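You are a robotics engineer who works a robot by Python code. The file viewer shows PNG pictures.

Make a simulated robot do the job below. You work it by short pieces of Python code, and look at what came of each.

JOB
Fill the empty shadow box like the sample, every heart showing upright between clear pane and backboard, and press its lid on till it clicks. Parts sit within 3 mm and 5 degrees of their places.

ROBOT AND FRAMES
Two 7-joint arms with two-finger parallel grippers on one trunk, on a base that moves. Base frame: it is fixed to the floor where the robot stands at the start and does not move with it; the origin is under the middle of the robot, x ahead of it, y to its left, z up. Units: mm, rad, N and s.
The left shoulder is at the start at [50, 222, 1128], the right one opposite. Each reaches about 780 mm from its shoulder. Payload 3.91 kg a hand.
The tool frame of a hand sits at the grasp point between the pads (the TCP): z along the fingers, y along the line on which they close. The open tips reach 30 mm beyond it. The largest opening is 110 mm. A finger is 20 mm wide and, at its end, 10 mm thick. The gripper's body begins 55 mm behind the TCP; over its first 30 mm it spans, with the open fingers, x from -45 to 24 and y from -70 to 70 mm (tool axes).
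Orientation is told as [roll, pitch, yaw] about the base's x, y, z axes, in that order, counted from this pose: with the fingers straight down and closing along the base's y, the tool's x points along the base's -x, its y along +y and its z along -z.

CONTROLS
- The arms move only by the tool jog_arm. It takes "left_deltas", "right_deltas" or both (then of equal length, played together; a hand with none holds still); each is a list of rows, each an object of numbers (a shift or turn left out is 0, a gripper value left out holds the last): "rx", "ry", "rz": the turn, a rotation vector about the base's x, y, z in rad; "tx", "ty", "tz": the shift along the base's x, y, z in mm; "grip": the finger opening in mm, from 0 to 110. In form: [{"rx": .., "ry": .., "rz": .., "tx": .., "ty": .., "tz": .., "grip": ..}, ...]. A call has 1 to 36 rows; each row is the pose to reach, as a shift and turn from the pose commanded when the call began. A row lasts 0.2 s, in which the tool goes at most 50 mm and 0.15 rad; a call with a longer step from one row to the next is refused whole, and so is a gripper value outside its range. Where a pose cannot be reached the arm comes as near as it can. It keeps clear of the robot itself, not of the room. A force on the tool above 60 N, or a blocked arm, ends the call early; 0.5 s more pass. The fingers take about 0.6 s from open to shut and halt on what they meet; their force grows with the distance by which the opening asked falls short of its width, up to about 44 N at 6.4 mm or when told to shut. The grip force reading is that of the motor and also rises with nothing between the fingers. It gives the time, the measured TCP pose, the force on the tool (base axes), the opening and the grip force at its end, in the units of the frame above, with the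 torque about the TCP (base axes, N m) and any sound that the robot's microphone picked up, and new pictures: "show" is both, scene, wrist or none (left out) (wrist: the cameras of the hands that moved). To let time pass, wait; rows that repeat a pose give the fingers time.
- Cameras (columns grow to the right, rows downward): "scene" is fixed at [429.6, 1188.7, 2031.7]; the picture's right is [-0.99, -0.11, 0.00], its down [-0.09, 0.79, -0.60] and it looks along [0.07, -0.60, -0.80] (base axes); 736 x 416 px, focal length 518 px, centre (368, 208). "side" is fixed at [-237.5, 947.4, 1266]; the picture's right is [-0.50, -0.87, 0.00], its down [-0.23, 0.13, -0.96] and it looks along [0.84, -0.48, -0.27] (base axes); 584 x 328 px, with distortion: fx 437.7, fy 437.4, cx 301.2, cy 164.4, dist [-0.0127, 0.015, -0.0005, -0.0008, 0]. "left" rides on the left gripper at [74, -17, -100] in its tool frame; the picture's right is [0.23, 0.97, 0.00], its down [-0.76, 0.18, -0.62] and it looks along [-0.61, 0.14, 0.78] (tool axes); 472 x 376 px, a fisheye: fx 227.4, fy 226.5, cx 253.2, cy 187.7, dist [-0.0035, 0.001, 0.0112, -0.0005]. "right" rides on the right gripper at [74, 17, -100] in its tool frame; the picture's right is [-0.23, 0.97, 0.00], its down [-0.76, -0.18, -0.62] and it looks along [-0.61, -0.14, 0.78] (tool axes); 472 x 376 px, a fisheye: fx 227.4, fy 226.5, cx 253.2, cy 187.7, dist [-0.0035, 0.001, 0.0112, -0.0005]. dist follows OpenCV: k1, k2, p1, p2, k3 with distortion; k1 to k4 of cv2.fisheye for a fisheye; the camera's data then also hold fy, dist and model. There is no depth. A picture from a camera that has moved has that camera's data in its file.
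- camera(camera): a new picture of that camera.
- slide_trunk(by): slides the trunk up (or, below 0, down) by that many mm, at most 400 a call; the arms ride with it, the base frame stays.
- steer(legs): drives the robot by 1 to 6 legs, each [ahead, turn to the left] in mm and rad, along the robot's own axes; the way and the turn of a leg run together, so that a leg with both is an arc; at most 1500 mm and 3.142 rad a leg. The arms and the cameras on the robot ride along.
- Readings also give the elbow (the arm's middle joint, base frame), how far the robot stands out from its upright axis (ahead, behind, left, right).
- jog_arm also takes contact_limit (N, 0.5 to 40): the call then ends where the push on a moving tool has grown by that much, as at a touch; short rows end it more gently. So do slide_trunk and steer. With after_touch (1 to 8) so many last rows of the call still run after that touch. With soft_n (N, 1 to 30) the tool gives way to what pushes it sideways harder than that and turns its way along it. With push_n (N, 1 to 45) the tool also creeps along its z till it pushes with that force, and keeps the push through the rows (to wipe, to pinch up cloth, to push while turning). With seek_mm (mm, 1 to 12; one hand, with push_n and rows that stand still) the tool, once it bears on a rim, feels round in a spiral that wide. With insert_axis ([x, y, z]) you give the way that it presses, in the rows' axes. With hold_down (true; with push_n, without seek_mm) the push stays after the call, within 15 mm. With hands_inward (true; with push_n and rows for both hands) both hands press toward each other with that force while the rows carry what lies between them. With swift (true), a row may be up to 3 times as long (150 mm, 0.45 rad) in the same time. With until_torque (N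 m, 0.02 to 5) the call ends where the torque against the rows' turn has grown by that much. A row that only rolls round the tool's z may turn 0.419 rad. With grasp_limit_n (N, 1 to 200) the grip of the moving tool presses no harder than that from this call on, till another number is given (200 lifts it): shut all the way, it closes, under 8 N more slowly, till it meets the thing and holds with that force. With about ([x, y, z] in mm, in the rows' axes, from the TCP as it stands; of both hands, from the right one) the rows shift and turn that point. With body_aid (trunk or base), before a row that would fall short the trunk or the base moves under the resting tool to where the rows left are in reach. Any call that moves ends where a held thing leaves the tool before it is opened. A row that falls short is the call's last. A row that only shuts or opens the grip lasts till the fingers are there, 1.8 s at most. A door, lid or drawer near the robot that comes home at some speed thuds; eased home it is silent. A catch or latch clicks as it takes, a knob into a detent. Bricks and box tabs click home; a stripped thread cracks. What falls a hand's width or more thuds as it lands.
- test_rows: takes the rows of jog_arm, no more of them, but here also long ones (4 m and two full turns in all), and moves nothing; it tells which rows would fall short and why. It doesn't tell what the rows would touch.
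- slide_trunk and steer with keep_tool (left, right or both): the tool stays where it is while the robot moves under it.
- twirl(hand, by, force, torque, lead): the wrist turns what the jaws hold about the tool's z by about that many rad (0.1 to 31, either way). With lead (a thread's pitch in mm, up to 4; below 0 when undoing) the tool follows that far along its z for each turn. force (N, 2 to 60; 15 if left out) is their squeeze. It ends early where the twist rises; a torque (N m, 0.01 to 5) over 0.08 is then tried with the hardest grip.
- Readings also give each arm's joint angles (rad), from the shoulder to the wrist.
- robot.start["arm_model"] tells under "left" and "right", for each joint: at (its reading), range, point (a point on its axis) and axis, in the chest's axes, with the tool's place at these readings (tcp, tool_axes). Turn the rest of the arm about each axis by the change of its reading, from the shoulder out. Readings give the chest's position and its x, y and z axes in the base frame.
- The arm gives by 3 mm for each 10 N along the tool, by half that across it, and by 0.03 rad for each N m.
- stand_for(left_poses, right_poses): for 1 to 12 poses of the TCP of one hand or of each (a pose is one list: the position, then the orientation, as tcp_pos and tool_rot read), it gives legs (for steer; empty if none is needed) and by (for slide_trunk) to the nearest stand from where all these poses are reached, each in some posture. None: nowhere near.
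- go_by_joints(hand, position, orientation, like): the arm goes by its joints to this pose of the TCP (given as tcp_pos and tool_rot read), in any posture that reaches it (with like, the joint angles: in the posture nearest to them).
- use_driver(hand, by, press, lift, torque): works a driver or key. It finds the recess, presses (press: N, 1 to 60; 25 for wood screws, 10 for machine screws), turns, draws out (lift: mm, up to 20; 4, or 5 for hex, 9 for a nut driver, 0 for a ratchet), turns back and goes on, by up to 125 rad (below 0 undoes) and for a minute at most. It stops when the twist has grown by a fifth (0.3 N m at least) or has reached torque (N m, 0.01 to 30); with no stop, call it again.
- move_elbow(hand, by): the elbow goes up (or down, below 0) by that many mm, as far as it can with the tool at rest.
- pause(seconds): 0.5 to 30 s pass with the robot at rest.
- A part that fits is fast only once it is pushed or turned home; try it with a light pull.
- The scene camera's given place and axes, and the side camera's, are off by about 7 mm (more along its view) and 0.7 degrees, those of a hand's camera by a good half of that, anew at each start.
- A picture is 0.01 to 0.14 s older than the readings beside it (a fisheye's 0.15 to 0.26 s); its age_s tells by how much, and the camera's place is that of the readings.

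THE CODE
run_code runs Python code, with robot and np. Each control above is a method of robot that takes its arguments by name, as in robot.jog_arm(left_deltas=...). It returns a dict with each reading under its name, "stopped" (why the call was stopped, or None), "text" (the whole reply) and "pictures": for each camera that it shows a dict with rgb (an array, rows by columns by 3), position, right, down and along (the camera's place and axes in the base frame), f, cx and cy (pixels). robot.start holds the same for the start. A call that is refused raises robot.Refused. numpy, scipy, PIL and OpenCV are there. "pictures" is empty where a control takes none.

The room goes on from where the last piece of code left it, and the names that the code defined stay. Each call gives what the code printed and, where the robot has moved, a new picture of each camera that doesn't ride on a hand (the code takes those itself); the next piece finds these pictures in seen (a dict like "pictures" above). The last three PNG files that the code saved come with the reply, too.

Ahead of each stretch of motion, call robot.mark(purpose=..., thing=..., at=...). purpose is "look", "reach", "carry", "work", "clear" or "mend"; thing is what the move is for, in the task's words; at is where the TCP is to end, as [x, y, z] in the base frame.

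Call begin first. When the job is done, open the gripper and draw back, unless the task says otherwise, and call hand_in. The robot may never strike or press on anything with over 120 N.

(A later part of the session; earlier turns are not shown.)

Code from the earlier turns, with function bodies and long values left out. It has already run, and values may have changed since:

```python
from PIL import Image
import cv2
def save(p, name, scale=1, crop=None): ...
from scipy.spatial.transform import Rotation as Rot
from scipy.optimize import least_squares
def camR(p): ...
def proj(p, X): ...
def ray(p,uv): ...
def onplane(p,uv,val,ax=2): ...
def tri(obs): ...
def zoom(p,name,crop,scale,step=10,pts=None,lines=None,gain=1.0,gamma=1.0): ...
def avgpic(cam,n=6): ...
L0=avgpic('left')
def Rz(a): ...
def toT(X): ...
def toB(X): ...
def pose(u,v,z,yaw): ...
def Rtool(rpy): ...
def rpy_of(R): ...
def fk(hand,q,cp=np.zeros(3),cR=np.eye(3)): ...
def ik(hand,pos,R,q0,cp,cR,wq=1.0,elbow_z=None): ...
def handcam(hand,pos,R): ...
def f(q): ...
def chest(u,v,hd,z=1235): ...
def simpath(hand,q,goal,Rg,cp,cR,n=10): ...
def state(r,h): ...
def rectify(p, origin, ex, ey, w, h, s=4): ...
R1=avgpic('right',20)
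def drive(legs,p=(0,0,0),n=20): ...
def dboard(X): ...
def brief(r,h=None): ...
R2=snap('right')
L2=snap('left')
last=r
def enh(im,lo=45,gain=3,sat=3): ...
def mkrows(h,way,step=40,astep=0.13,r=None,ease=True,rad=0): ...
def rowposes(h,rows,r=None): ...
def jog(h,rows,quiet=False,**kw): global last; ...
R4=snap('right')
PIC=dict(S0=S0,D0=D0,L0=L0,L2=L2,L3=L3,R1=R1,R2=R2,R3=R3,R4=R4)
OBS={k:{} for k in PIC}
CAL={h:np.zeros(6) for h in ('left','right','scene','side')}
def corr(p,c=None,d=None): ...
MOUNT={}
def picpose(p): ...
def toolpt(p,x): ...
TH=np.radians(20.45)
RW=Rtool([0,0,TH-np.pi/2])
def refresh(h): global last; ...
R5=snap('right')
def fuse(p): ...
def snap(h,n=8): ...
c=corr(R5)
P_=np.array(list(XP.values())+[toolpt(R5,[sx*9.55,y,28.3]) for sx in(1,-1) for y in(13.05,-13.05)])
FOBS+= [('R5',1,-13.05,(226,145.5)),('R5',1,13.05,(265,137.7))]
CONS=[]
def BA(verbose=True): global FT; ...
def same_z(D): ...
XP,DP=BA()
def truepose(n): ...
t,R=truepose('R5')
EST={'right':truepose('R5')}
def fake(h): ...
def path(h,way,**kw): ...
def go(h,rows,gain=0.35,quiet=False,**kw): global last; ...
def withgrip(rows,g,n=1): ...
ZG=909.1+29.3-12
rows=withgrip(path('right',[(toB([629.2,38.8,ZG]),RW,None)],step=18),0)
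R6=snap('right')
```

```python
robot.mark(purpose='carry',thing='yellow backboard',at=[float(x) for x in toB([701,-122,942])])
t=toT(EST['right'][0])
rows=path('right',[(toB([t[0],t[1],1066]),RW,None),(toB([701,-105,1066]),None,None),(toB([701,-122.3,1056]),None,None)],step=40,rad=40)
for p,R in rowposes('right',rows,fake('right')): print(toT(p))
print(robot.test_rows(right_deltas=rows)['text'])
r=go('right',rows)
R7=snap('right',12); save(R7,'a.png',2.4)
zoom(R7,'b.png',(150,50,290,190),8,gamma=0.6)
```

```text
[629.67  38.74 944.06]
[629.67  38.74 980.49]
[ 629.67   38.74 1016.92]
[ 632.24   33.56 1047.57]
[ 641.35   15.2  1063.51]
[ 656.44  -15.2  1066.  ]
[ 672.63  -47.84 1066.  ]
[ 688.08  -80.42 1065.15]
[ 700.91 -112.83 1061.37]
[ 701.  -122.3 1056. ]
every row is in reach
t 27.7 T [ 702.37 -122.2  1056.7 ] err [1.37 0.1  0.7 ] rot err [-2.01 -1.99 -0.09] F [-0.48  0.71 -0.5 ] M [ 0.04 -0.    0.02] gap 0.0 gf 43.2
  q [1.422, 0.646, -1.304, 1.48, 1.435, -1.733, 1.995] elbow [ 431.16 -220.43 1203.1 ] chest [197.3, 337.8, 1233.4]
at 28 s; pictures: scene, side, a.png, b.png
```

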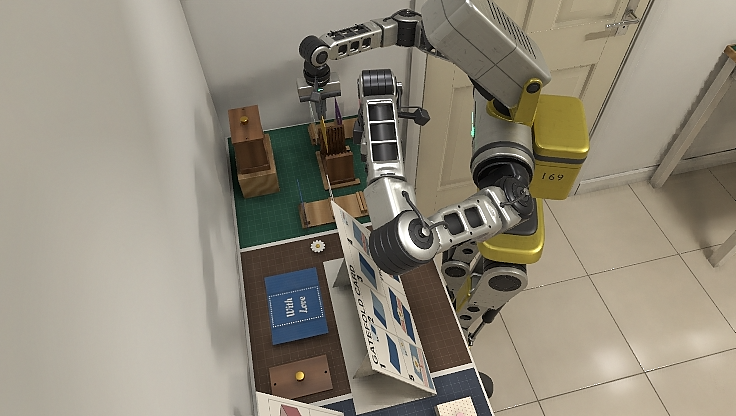

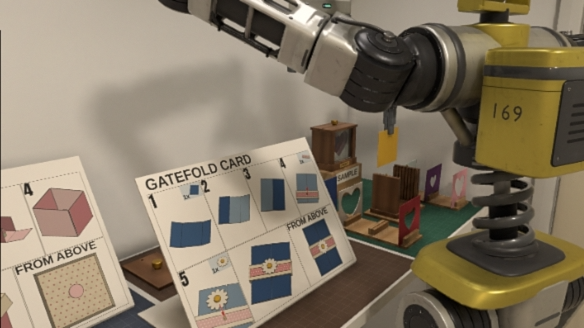

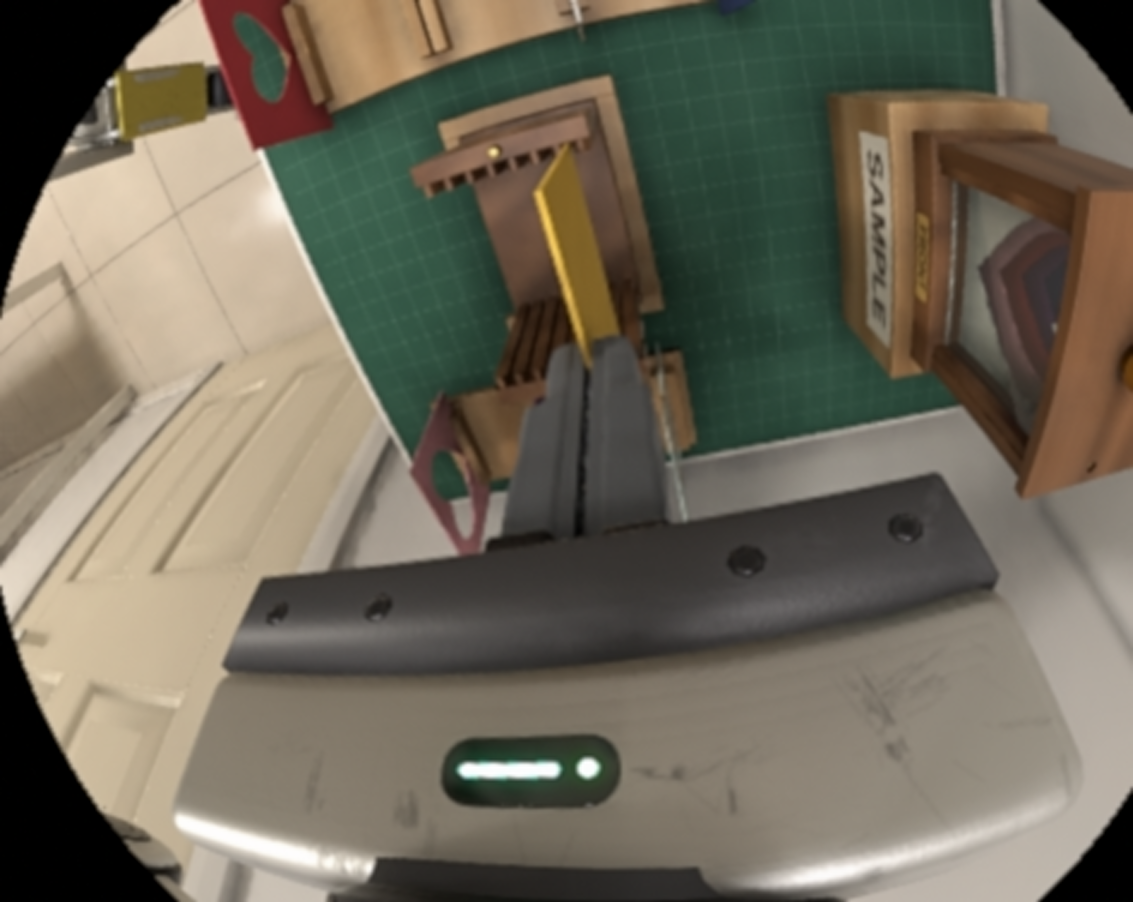

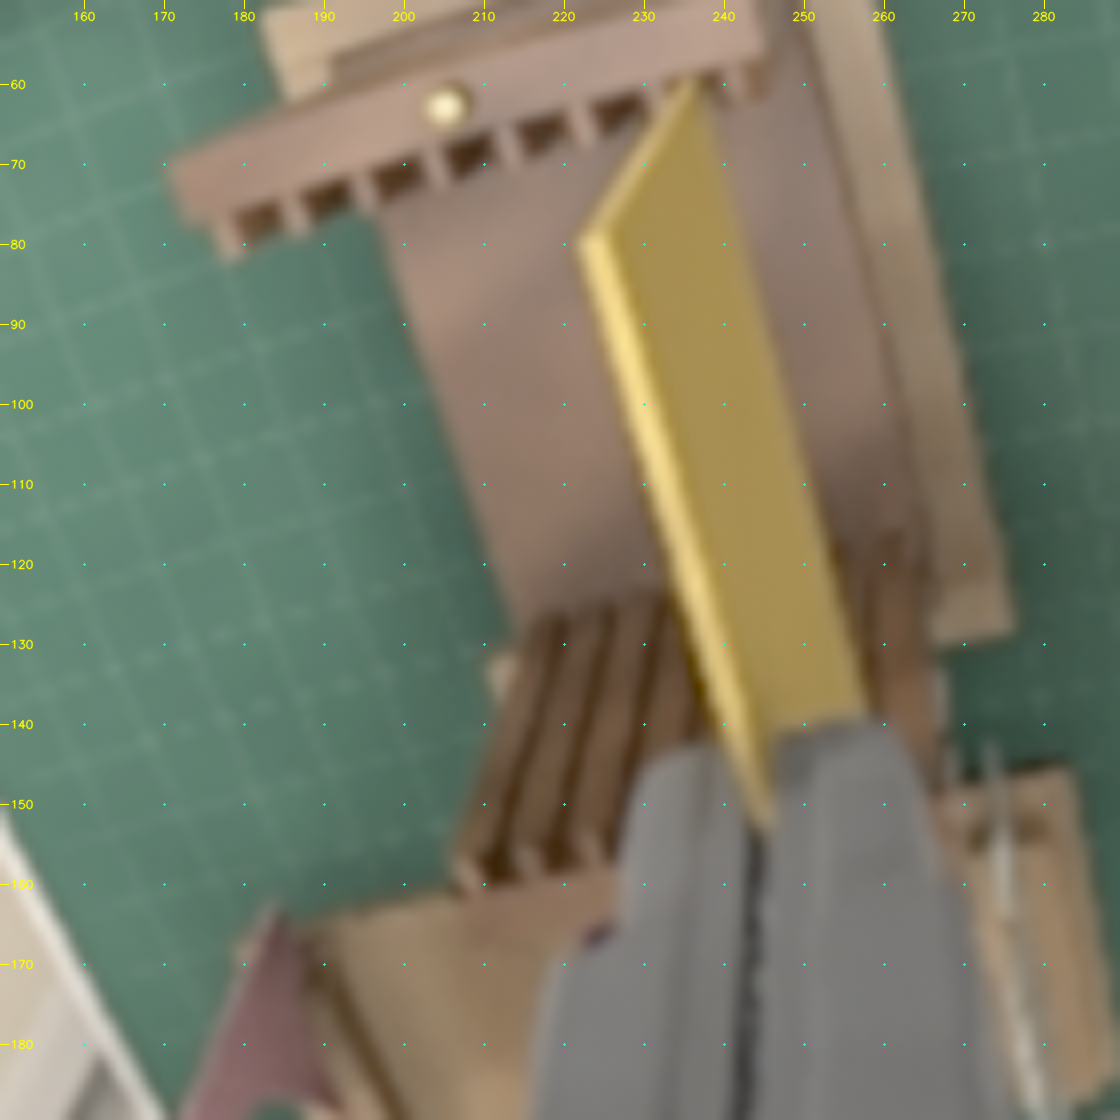

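```python
def topview(p,name,u0,u1,v0,v1,z,s=8,step=10,gamma=0.6,marks=(),ret=False):
    # u to the right, v upward
    im=rectify(p,toB([u0,v1,z]),toB([1,0,0]),toB([0,-1,0]),u1-u0,v1-v0,s)
    im=((im/255.)**gamma*255).astype(np.uint8).copy()
    T=lambda u,v:(int(round((u-u0)*s)),int(round((v1-v)*s)))
    for u in range(int(u0//step+1)*step,int(u1),step):
        cv2.putText(im,str(u),(T(u,0)[0]-12,12),0,0.38,(255,255,0),1,cv2.LINE_AA)
        for v in range(int(v0//step+1)*step,int(v1),step): cv2.circle(im,T(u,v),1,(0,255,255),-1)
    for v in range(int(v0//step+1)*step,int(v1),step): cv2.putText(im,str(v),(2,T(0,v)[1]+4),0,0.38,(255,255,0),1,cv2.LINE_AA)
    for m in marks:
        m=np.array(m)
        if m.ndim==1: cv2.drawMarker(im,T(*m[:2]),(255,0,255),cv2.MARKER_CROSS,9,1)
        else: cv2.polylines(im,[np.array([T(*x[:2]) for x in m])],True,(0,255,0),1,cv2.LINE_AA)
    if ret: return im
    Image.fromarray(im).save(name)
c=corr(R7)
topview(c,'a.png',615,725,-195,-48,923.5,8)
zoom(c,'b.png',(95,0,270,95),7,gamma=0.6,pts=np.array(list(XP.values())))
zoom(c,'c.png',(160,115,300,240),8,gamma=0.6,pts=np.array(list(XP.values())))
```

```text
at 28 s; pictures: a.png, b.png, c.png
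```

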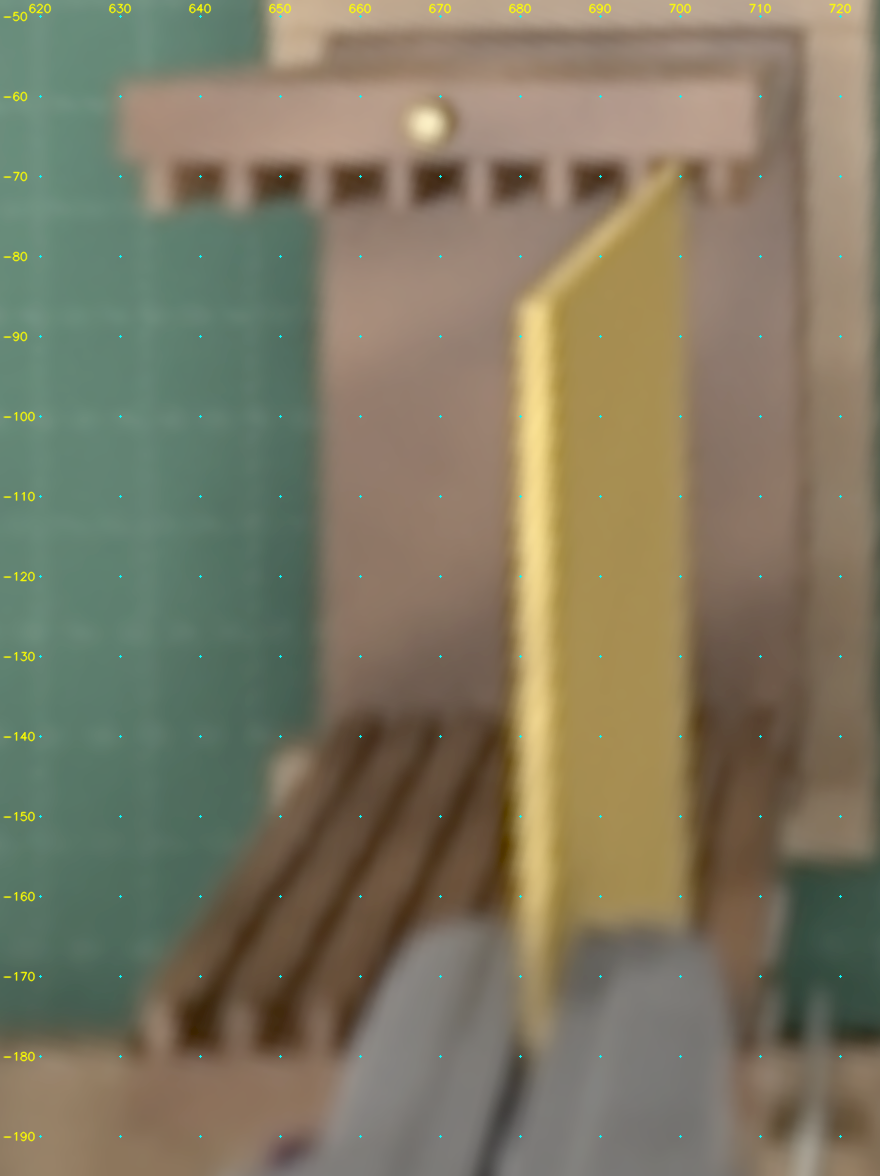

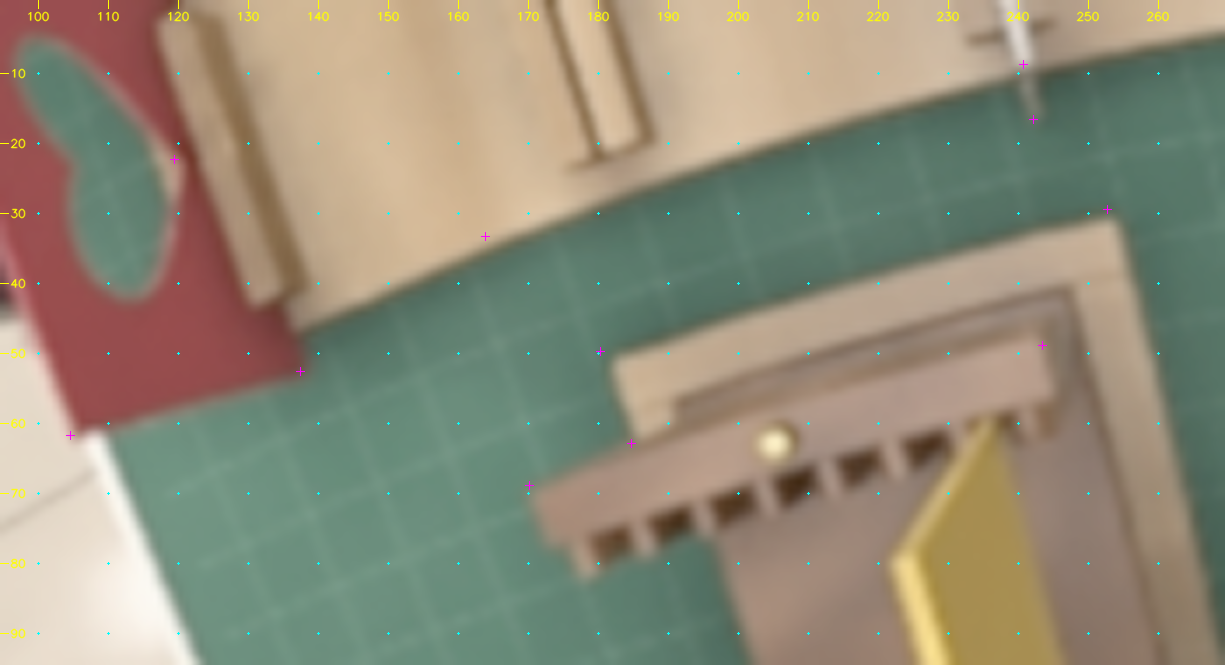

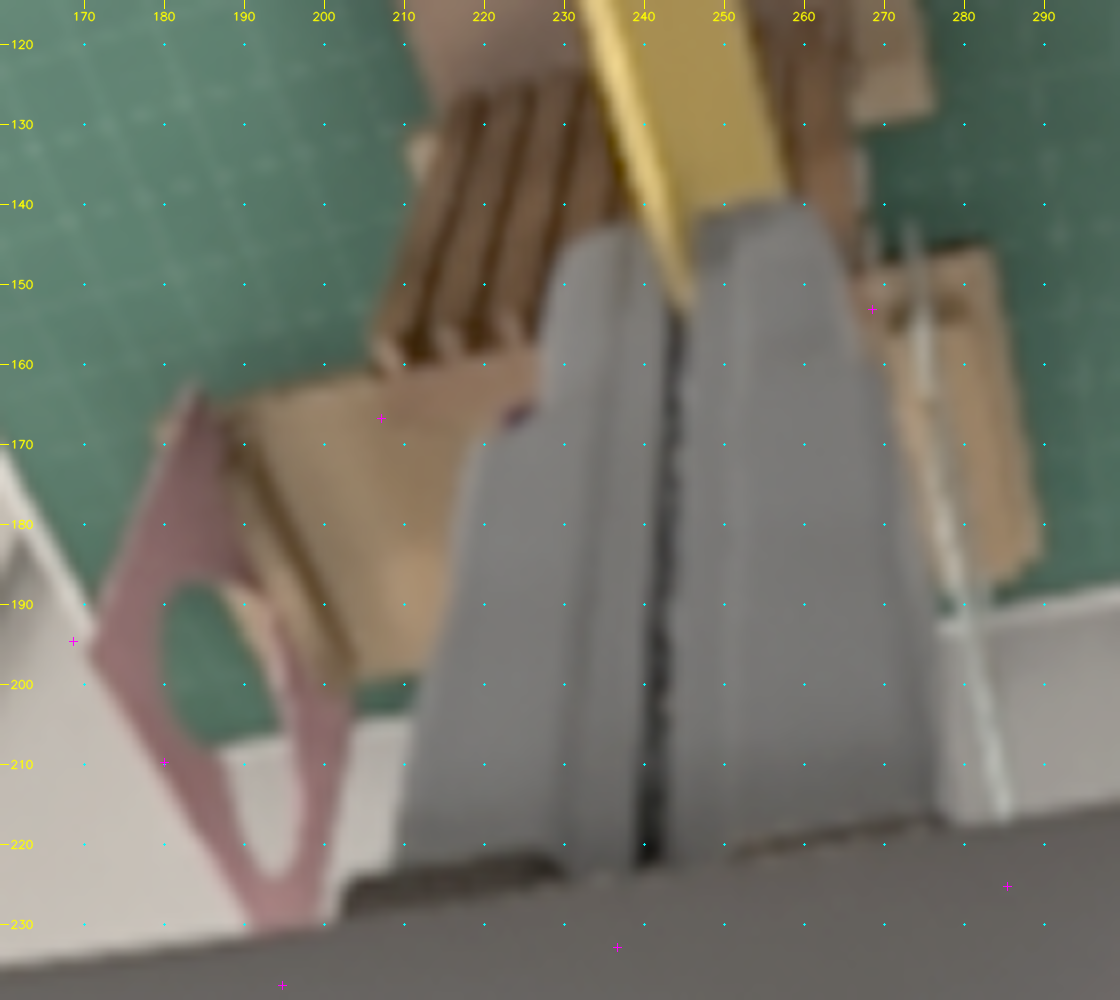

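```python
from scipy.ndimage import gaussian_filter1d, map_coordinates
def sample(p,X):
    X=np.array(X); uv=proj(p,X.reshape(-1,3))
    if 'lin' not in p: p['lin']=(p['rgb']/255.)**1.0
    return np.stack([map_coordinates(p['lin'][...,k],[uv[:,1],uv[:,0]],order=3,mode='nearest') for k in range(3)],-1).reshape(X.shape[:-1]+(3,))
def profile(p,ptsT,dirT,w=3,ds=0.1):
    s=np.arange(-w,w+ds/2,ds); X=np.array(ptsT,float)[:,None]+s[None,:,None]*np.array(dirT,float)
    return s,sample(p,X@Rz(TH).T).mean(0)
def edge(p,ptsT,dirT,w=2.5):
    s,pr=profile(p,ptsT,dirT,w+1); g=np.linalg.norm(gaussian_filter1d(pr,3,axis=0,order=1,mode='nearest'),axis=1); g[abs(s)>w]=0
    i=np.argmax(g); m=(abs(s-s[i])<0.9)&(g>0.6*g[i]); return float((s[m]*(g[m]-0.6*g[i])).sum()/(g[m]-0.6*g[i]).sum())
ZT=923.5
def boxmeas(c,slots,vL=-68.3,u0=640):
    out={}
    out['in']=[vL+edge(c,[(u0+10*k+d,vL,ZT) for d in(-1.5,0,1.5)],(0,1,0)) for k in slots]
    out['out']=vL+10+edge(c,[(u0+d,vL+10,ZT) for d in np.arange(-8,-2)],(0,1,0))
    out['front']=u0-10+edge(c,[(u0-10,vL+d,ZT) for d in np.arange(3,8)],(1,0,0))
    out['back']=u0+70+edge(c,[(u0+70,vL+d,ZT) for d in np.arange(3,8)],(1,0,0))
    ribs=[]
    for k in slots:
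        s,pr=profile(c,[(u0+10*k+5,vL-d,ZT) for d in(2,2.5,3)],(1,0,0),4); b=pr.sum(1); b=np.clip(b-(b.max()+b.min())/2,0,None); ribs.append(u0+10*k+5+(s*b).sum()/b.sum())
    out['ribs']=ribs
    return out
c=corr(R7); print(toT(c['position']))
m=boxmeas(c,range(6)); print({k:np.round(v,2) for k,v in m.items()})
print('right in',[-179.6+edge(c,[(u+d,-179.6,ZT) for d in(-1,0,1)],(0,1,0)) for u in (640,650)])
for u in (645,655):
    s,pr=profile(c,[(u,-177+d,ZT) for d in(-.5,0,.5)],(1,0,0),4); b=pr.sum(1); b=np.clip(b-(b.max()+b.min())/2,0,None); print('right rib',u+(s*b).sum()/b.sum())
t7=toT(picpose(R7)[0]); print(t7, 'grasp', toT(picpose(R6)[0]))
def sheetmeas(c,tT,drop=16.7,th=2.5):
    zt=tT[2]-drop; zb=zt-99.5; u=tT[0]; v=tT[1]
    uf=u-th/2+edge(c,[(u-th/2,v+d,zt) for d in np.arange(42,52)],(1,0,0),1.5)
    uf2=u-th/2+edge(c,[(u-th/2,v+d,zt) for d in np.arange(20,30)],(1,0,0),1.5)
    ub=u+th/2+edge(c,[(u+th/2,v+d,zb) for d in np.arange(20,44,2)],(1,0,0),3)
    ub2=u+th/2+edge(c,[(u+th/2,v+d,zb) for d in np.arange(-28,-10,2)],(1,0,0),3)
    vs=[]
    for f0,f1 in((0.05,0.3),(0.3,0.55)):
        vs.append(v+55+edge(c,[(uf+(ub-th-uf)*f,v+55,zt-99.5*f) for f in np.linspace(f0,f1,10)],(0,1,0),2.5))
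    return dict(utop=uf+th/2,utop2=uf2+th/2,ubot=ub-th/2,ubot2=ub2-th/2,vl=vs)
print(sheetmeas(c,t7))
a=topview(c,'',690,712,-80,-58,t7[2]-16.7,24,2,ret=True); b=topview(c,'',690,712,-80,-58,t7[2]-116,24,2,ret=True)
Image.fromarray(np.hstack([a,b])).save('a.png')
```

```text
[ 721.74  -46.46 1162.06]
{'in': array([-68.21, -68.29, -68.28, -68.09, -68.03, -68.02]), 'out': np.float64(-58.3), 'front': np.float64(630.0), 'back': np.float64(709.24), 'ribs': array([644.71, 654.76, 664.78, 674.75, 684.64, 696.32])}
right in [-179.6071205278301, -179.8870926713579]
right rib 644.8471410845449
right rib 654.8763473773306
[ 701.5  -122.02 1056.77] grasp [630.27  38.47 925.13]
{'utop': np.float64(701.6662977693509), 'utop2': np.float64(701.558928674276), 'ubot': np.float64(700.885268492153), 'ubot2': np.float64(701.1012055100512), 'vl': [np.float64(-66.74043144301119), np.float64(-66.71014973317783)]}
at 28 s; pictures: a.png
```

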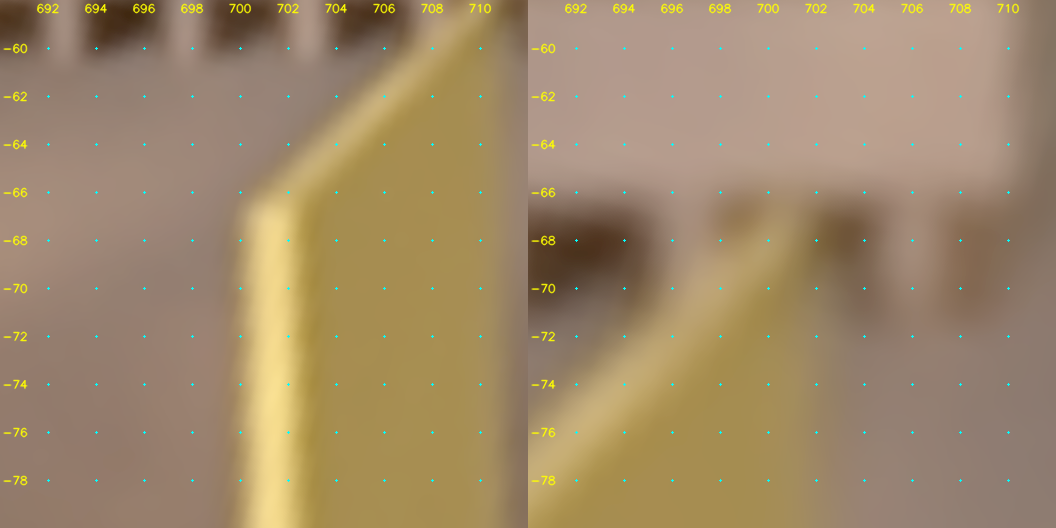

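```python
def shift(h,dT,R=None,g=None,**kw): return path(h,[(EST[h][0]+toB(dT),R,g)],**kw)
r=go('right',shift('right',[-1.5,-2.5,-13.5],step=10))
R8=snap('right',10); c=corr(R8); t8=toT(picpose(R8)[0]); print(t8)
m=boxmeas(c,range(5)); print({k:np.round(v,2) for k,v in m.items()})
print('right in',[-179.6+edge(c,[(u+d,-179.6,ZT) for d in(-1,0,1)],(0,1,0)) for u in (640,650)])
print(sheetmeas(c,t8,th=2.2))
topview(c,'a.png',660,715,-95,-52,923.5,16,5)
```

```text
t 28.5 T [ 699.86 -124.36 1040.2 ] err [-0.12  0.41 -2.54] rot err [-0.31 -1.29 -3.06] F [-0.3   0.33 -0.5 ] M [-0.01 -0.01 -0.01] gap 0.0 gf 44.1
  q [1.393, 0.656, -1.311, 1.485, 1.415, -1.707, 1.99] elbow [ 432.04 -224.93 1194.  ] chest [197.3, 337.8, 1233.4]
[ 699.35 -124.46 1040.48]
{'in': array([-68.12, -68.2 , -68.19, -68.08, -67.99]), 'out': np.float64(-58.2), 'front': np.float64(630.41), 'back': np.float64(708.63), 'ribs': array([645.16, 654.96, 664.79, 674.51, 684.45])}
right in [-177.8176836864542, -178.00491169231654]
{'utop': np.float64(699.5038615043059), 'utop2': np.float64(699.3347445770978), 'ubot': np.float64(699.0243044935652), 'ubot2': np.float64(699.0520197544379), 'vl': [np.float64(-69.15548491021411), np.float64(-69.03138134546798)]}
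at 29 s; pictures: scene, side, a.png
```

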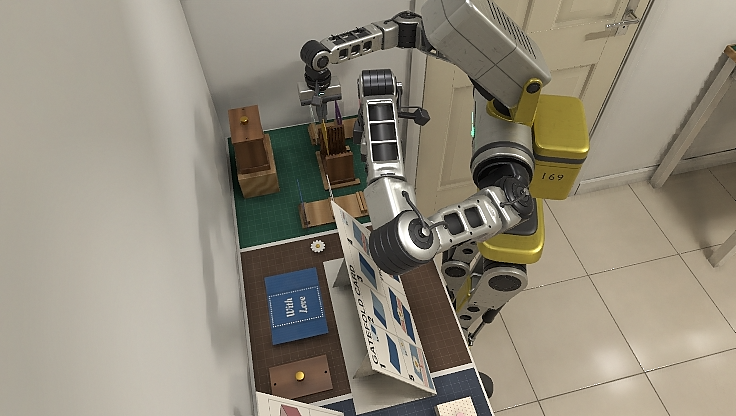

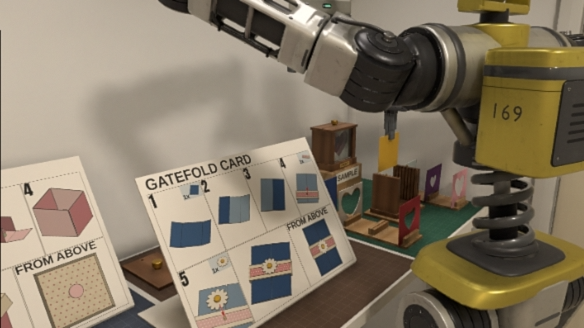

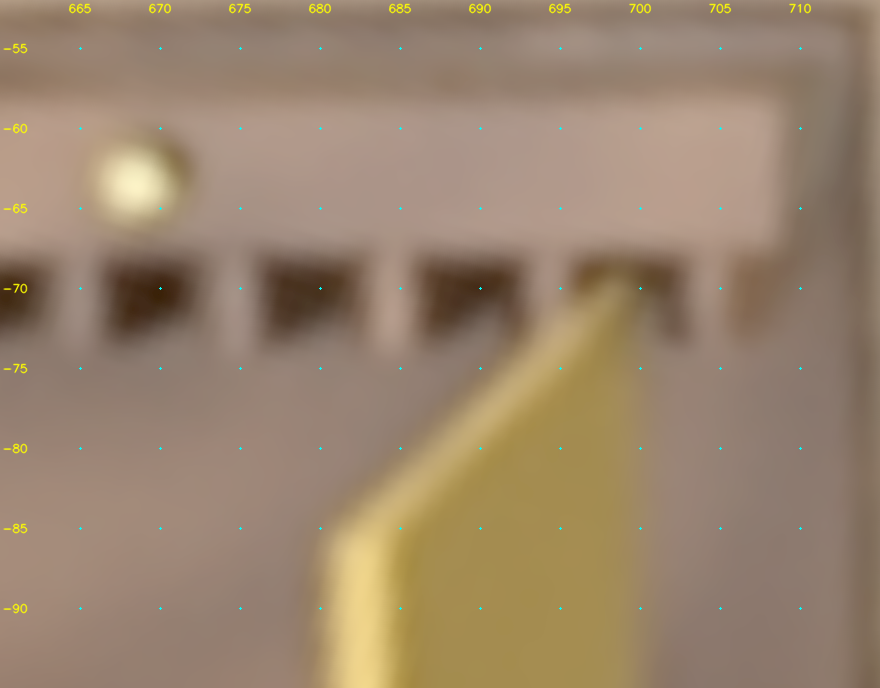

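```python
def settle(h,s=0.5,gain=0.4):
    global last
    r=robot.pause(seconds=s); last=r
    tm=np.array(r[h+'_tcp_pos']); Rm=Rtool(r[h+'_tool_rot']); tp_,Rp=EST[h]
    EST[h]=(tp_+gain*(tm-tp_),Rot.from_rotvec(gain*Rot.from_matrix(Rm@Rp.T).as_rotvec()).as_matrix()@Rp)
    print('settled',toT(tm),'F',toT(r[h+'_ft_force']),'q',r[h+'_joint angles'],r['chest position']); return r
def fkT(r,h='right'):
    t,R,q,cp,cR=state(r,h); return toT(fk(h,q,cp,cR)[0])
for p in (R4,R5,R6,R7,R8): print(fkT(p['state']),toT(picpose(p)[0]),fkT(p['state'])-toT(picpose(p)[0]))
r=settle('right'); print(fkT(r))
R8b=snap('right',10); c=corr(R8b); t8=toT(picpose(R8b)[0]); print(t8)
m=boxmeas(c,range(5)); print({k:np.round(v,2) for k,v in m.items()})
print('right in',[-179.6+edge(c,[(u+d,-179.6,ZT) for d in(-1,0,1)],(0,1,0)) for u in (640,650)])
print(sheetmeas(c,t8,th=2.2))
```

```text
[ 621.21   45.63 1031.73] [ 619.92   46.11 1031.12] [ 1.29 -0.48  0.61]
[628.25  37.93 956.94] [627.41  38.79 956.57] [ 0.84 -0.86  0.37]
[631.16  36.96 924.53] [630.27  38.47 925.13] [ 0.89 -1.51 -0.6 ]
[ 702.36 -122.13 1055.94] [ 701.5  -122.02 1056.77] [ 0.86 -0.11 -0.83]
[ 700.58 -125.1  1040.77] [ 699.35 -124.46 1040.48] [ 1.22 -0.64  0.3 ]
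settled [ 699.89 -124.27 1040.4 ] F [ 0.09 -0.03  0.  ] q [1.393, 0.656, -1.311, 1.485, 1.415, -1.707, 1.99] [197.2, 337.7, 1233.4]
[ 700.45 -125.16 1040.77]
[ 699.31 -124.36 1040.65]
{'in': array([-67.94, -68.1 , -68.03, -67.88, -67.72]), 'out': np.float64(-57.18), 'front': np.float64(629.68), 'back': np.float64(708.74), 'ribs': array([644.63, 654.4 , 664.36, 674.34, 684.29])}
right in [-178.9084910372934, -178.68649725358912]
{'utop': np.float64(699.3617052169102), 'utop2': np.float64(699.2440020775749), 'ubot': np.float64(698.9839058881448), 'ubot2': np.float64(699.1291008704115), 'vl': [np.float64(-69.02991697897544), np.float64(-68.8776231241634)]}
at 29 s; pictures: scene, side
```

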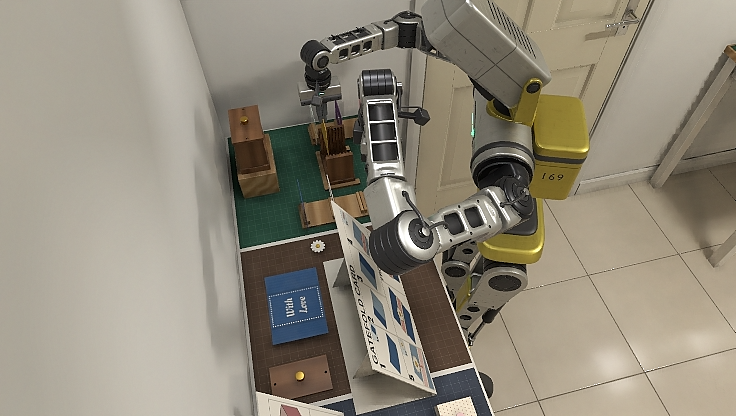

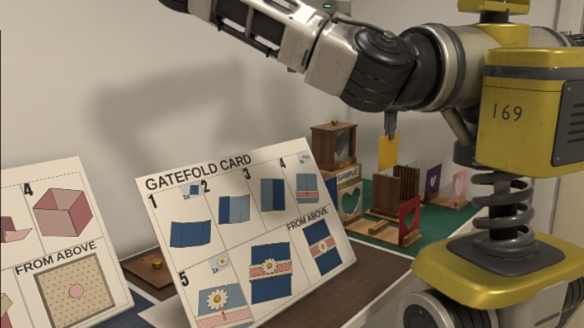

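```python
def downrows(zs,dT=(0,0)):
    d=toB([dT[0],dT[1],0]); return [dict(tx=round(float(d[0]),3),ty=round(float(d[1]),3),tz=-float(z)) for z in zs]
zs=[2,4,6,9,14,30,50,70,90,97,99.5,101,102.5,104,105.5,107]
r=go('right',downrows(zs),contact_limit=3)
R9=snap('right',8); save(R9,'a.png',2.4)
```

```text
t 33.6 T [ 698.43 -126.18  961.1 ] err [-1.49 -1.7  26.83] rot err [ 0.48 -1.1   1.21] F [ 0.33 -0.55  0.8 ] M [ 0.03 -0.01  0.02] gap 0.0 gf 43.4
  q [1.264, 0.648, -1.374, 1.447, 1.326, -1.546, 1.967] elbow [ 423.76 -215.65 1162.  ] chest [196.4, 337.5, 1233.0]
  !! stopped in row 9 (right hand): the force on the tool changed by as much as was asked; the commanded pose now lies on the row's line, as far along as the tool got
at 34 s; pictures: scene, side, a.png
```

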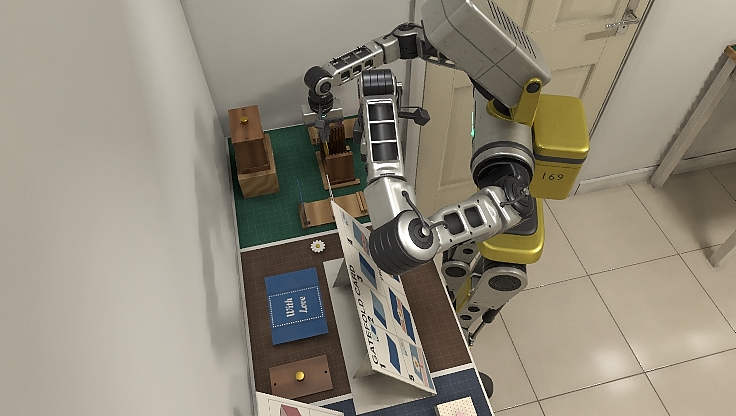

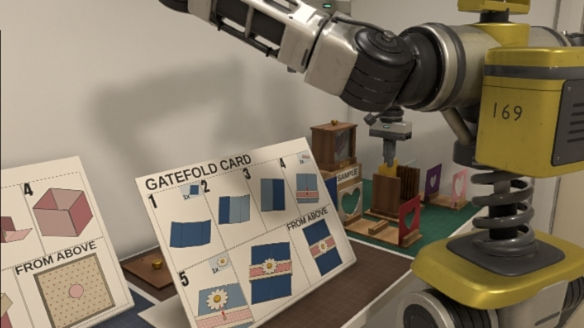

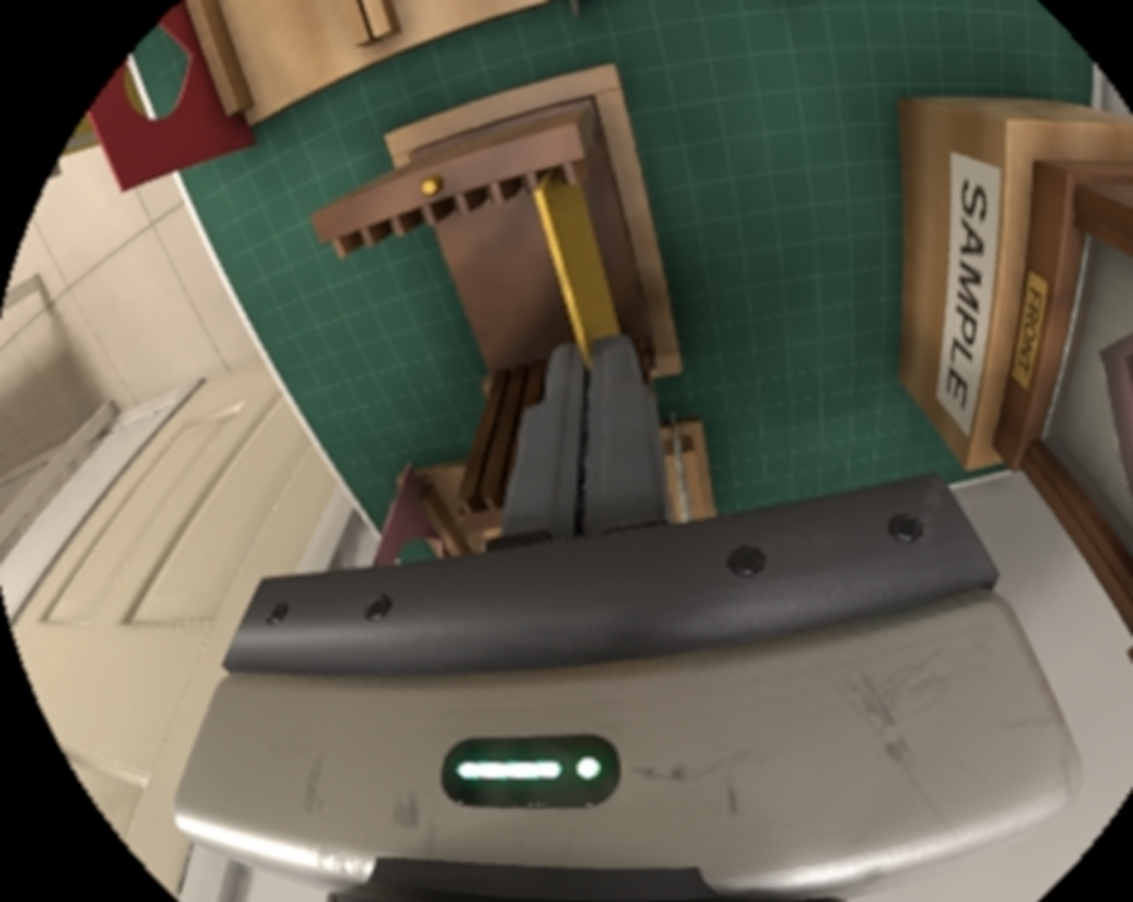

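```python
c=corr(R9); t9=toT(picpose(R9)[0]); print(t9,fkT(last))
m=boxmeas(c,range(5)); print({k:np.round(v,2) for k,v in m.items()})
print(sheetmeas(c,t9,th=2.2))
topview(c,'a.png',622,718,-95,-50,923,12,5)
print(np.abs(R9['rgb'][70:150,215:262].astype(float)-R8b['rgb'][70:150,215:262]).mean())
a=cv2.resize(R9['rgb'][55:160,205:270],None,fx=7,fy=7,interpolation=cv2.INTER_CUBIC); b=cv2.resize(R8b['rgb'][55:160,205:270],None,fx=7,fy=7,interpolation=cv2.INTER_CUBIC)
Image.fromarray(np.hstack([b,a])).save('b.png')
```

```text
[ 698.76 -126.2   961.2 ] [ 699.32 -125.78  960.27]
{'in': array([-68.98, -69.06, -69.05, -68.93, -68.85]), 'out': np.float64(-59.02), 'front': np.float64(629.82), 'back': np.float64(709.13), 'ribs': array([644.92, 654.84, 664.75, 674.69, 684.51])}
{'utop': np.float64(698.8297314316591), 'utop2': np.float64(698.7325810318807), 'ubot': np.float64(698.4206837096768), 'ubot2': np.float64(698.7398421554834), 'vl': [np.float64(-71.30773373375744), np.float64(-70.7674063638918)]}
12.266755319148936
at 34 s; pictures: a.png, b.png
```

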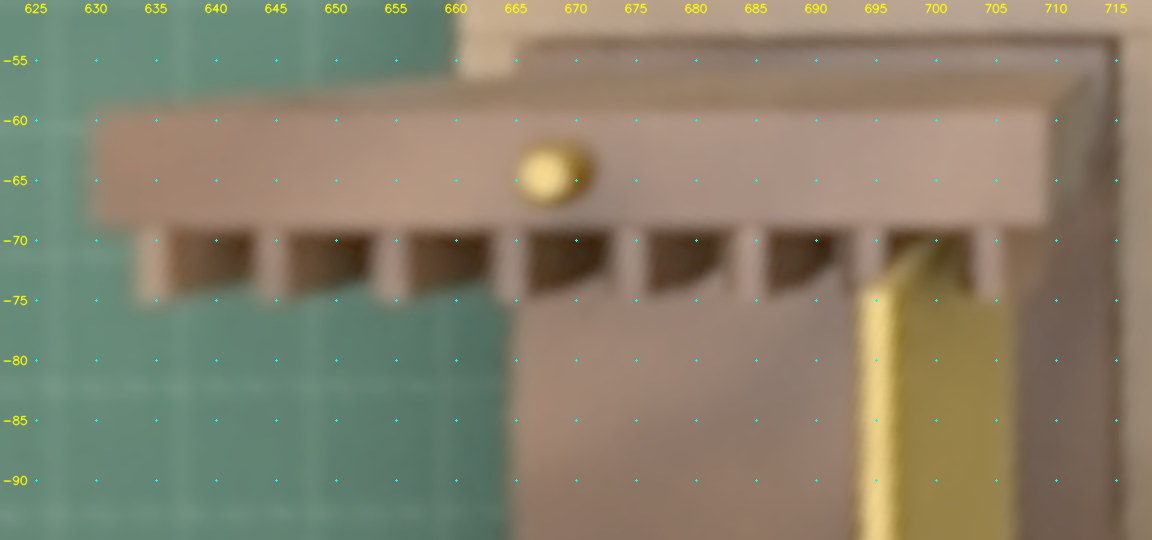

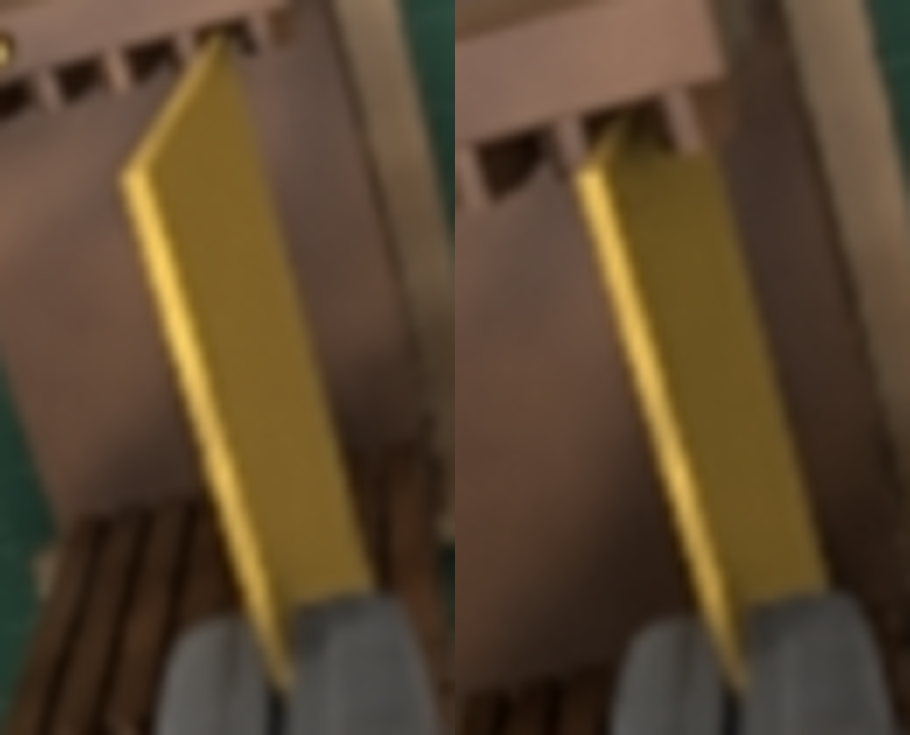

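```python
r=go('right',downrows([2,8,16,19,20.5,22,23.5,25,26.5,28],(0.5,0.9)),contact_limit=4)
print(fkT(last))
R10=snap('right',8); c=corr(R10); t10=toT(picpose(R10)[0]); print(t10)
m=boxmeas(c,range(5)); print({k:np.round(v,2) for k,v in m.items()})
topview(c,'a.png',622,718,-95,-50,923,12,5)
zoom(avgpic('side',4),'b.png',(350,120,440,230),7,gamma=0.7)
```

```text
t 35.9 T [ 700.51 -124.6   938.1 ] err [1.58 0.67 5.  ] rot err [-2. -0. -0.] F [0.03 0.09 0.1 ] M [-0.04  0.    0.02] gap 0.0 gf 43.8
  q [1.225, 0.63, -1.382, 1.415, 1.299, -1.508, 1.958] elbow [ 426.79 -213.26 1151.9 ] chest [196.3, 337.6, 1232.9]
  !! stopped in row 8 (right hand): the force on the tool changed by as much as was asked; the commanded pose now lies on the row's line, as far along as the tool got
[ 700.57 -124.16  937.9 ]
[ 700.48 -124.31  938.28]
{'in': array([-68.16, -68.24, -68.25, -68.15, -68.09]), 'out': np.float64(-58.3), 'front': np.float64(630.82), 'back': np.float64(709.45), 'ribs': array([645.87, 655.65, 665.52, 675.36, 685.21])}
at 36 s; pictures: scene, side, a.png, b.png
```

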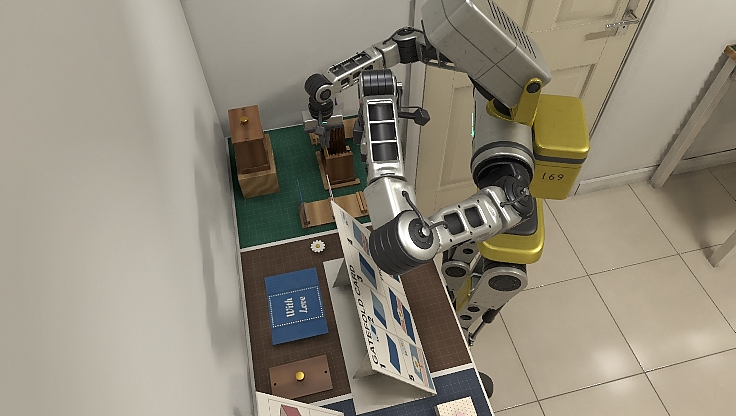

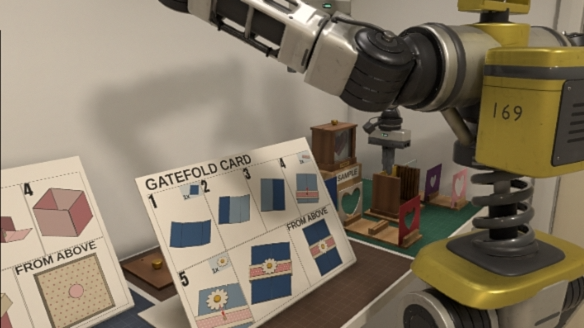

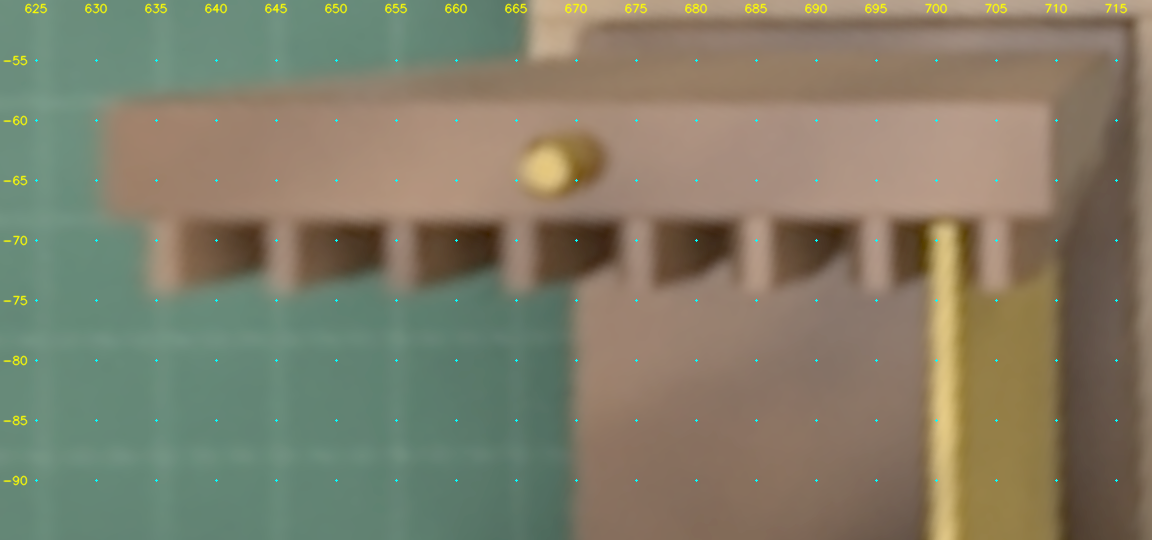

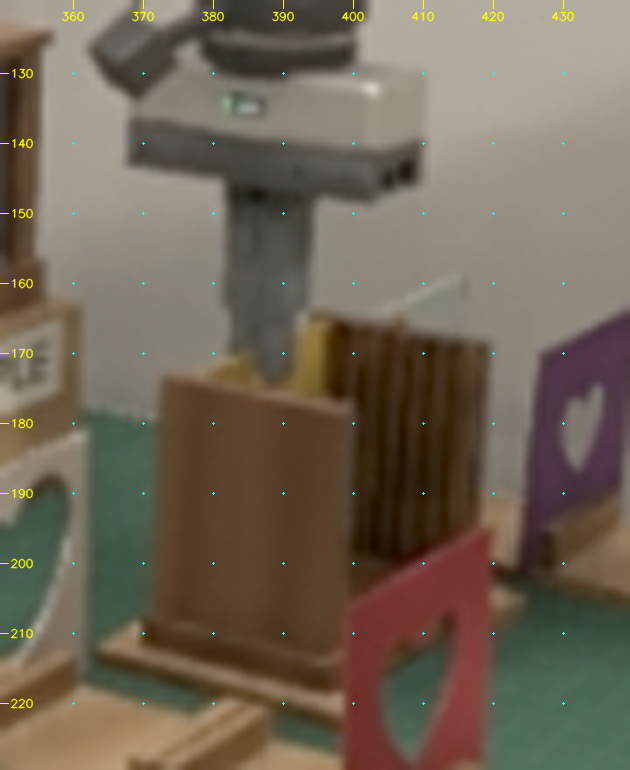

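```python
ZG=928.0
def release_and_reach(name,u,v,zt=982,prev='yellow backboard',zend=ZG):
    t=toT(EST['right'][0])
    robot.mark(purpose='clear',thing=prev,at=[float(x) for x in EST['right'][0]])
    go('right',[dict(grip=14)])
    robot.mark(purpose='reach',thing=name,at=[float(x) for x in toB([u,v,ZG])])
    t=toT(EST['right'][0])
    rows=path('right',[(toB([t[0],t[1],zt]),None,None),(toB([u,v,zt]),RW,26),(toB([u,v,zend]),None,None)],step=32,rad=22)
    ps=np.array([toT(p) for p,R in rowposes('right',rows,fake('right'))]); 
    tr=robot.test_rows(right_deltas=rows)['text']
    if tr!='every row is in reach': print(tr); return
    print(ps.round().tolist())
    return go('right',rows)
r=release_and_reach('blue heart sheet',798.5,39.3)
R11=snap('right',8); c=corr(R11); t=toT(picpose(R11)[0]); print(t,fkT(last))
zoom(c,'a.png',(0,0,472,260),2.4,step=0,gamma=0.8,lines=[toolpt(R11,[[55,0,19],[-55,0,19],[-55,0,118],[55,0,118],[55,0,19]])])
```

```text
t 36.7 T [ 700.51 -124.6   938.1 ] err [0. 0. 0.] rot err [ 0. -0.  0.] F [ 1.05 -0.61  0.4 ] M [0.02 0.02 0.04] gap 14.4 gf 0.0
  q [1.225, 0.63, -1.382, 1.415, 1.299, -1.508, 1.958] elbow [ 426.79 -213.26 1151.9 ] chest [196.3, 337.5, 1233.0]
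[[701.0, -125.0, 953.0], [704.0, -119.0, 976.0], [716.0, -99.0, 982.0], [731.0, -74.0, 982.0], [746.0, -48.0, 982.0], [761.0, -23.0, 982.0], [776.0, 2.0, 982.0], [791.0, 26.0, 981.0], [798.0, 39.0, 966.0], [799.0, 39.0, 937.0], [799.0, 39.0, 928.0]]
t 39.3 T [799.49  41.8  928.8 ] err [0.99 2.5  0.8 ] rot err [-1.97 -5.    1.9 ] F [-0.07  0.67 -0.6 ] M [ 0.01  0.01 -0.02] gap 26.1 gf 0.0
  q [1.262, 0.024, -1.405, 0.894, 1.229, -1.496, 2.044] elbow [ 535.97  -71.57 1148.7 ] chest [196.3, 337.6, 1233.5]
[798.61  41.94 928.93] [798.6   41.88 928.36]
at 39 s; pictures: scene, side, a.png
```

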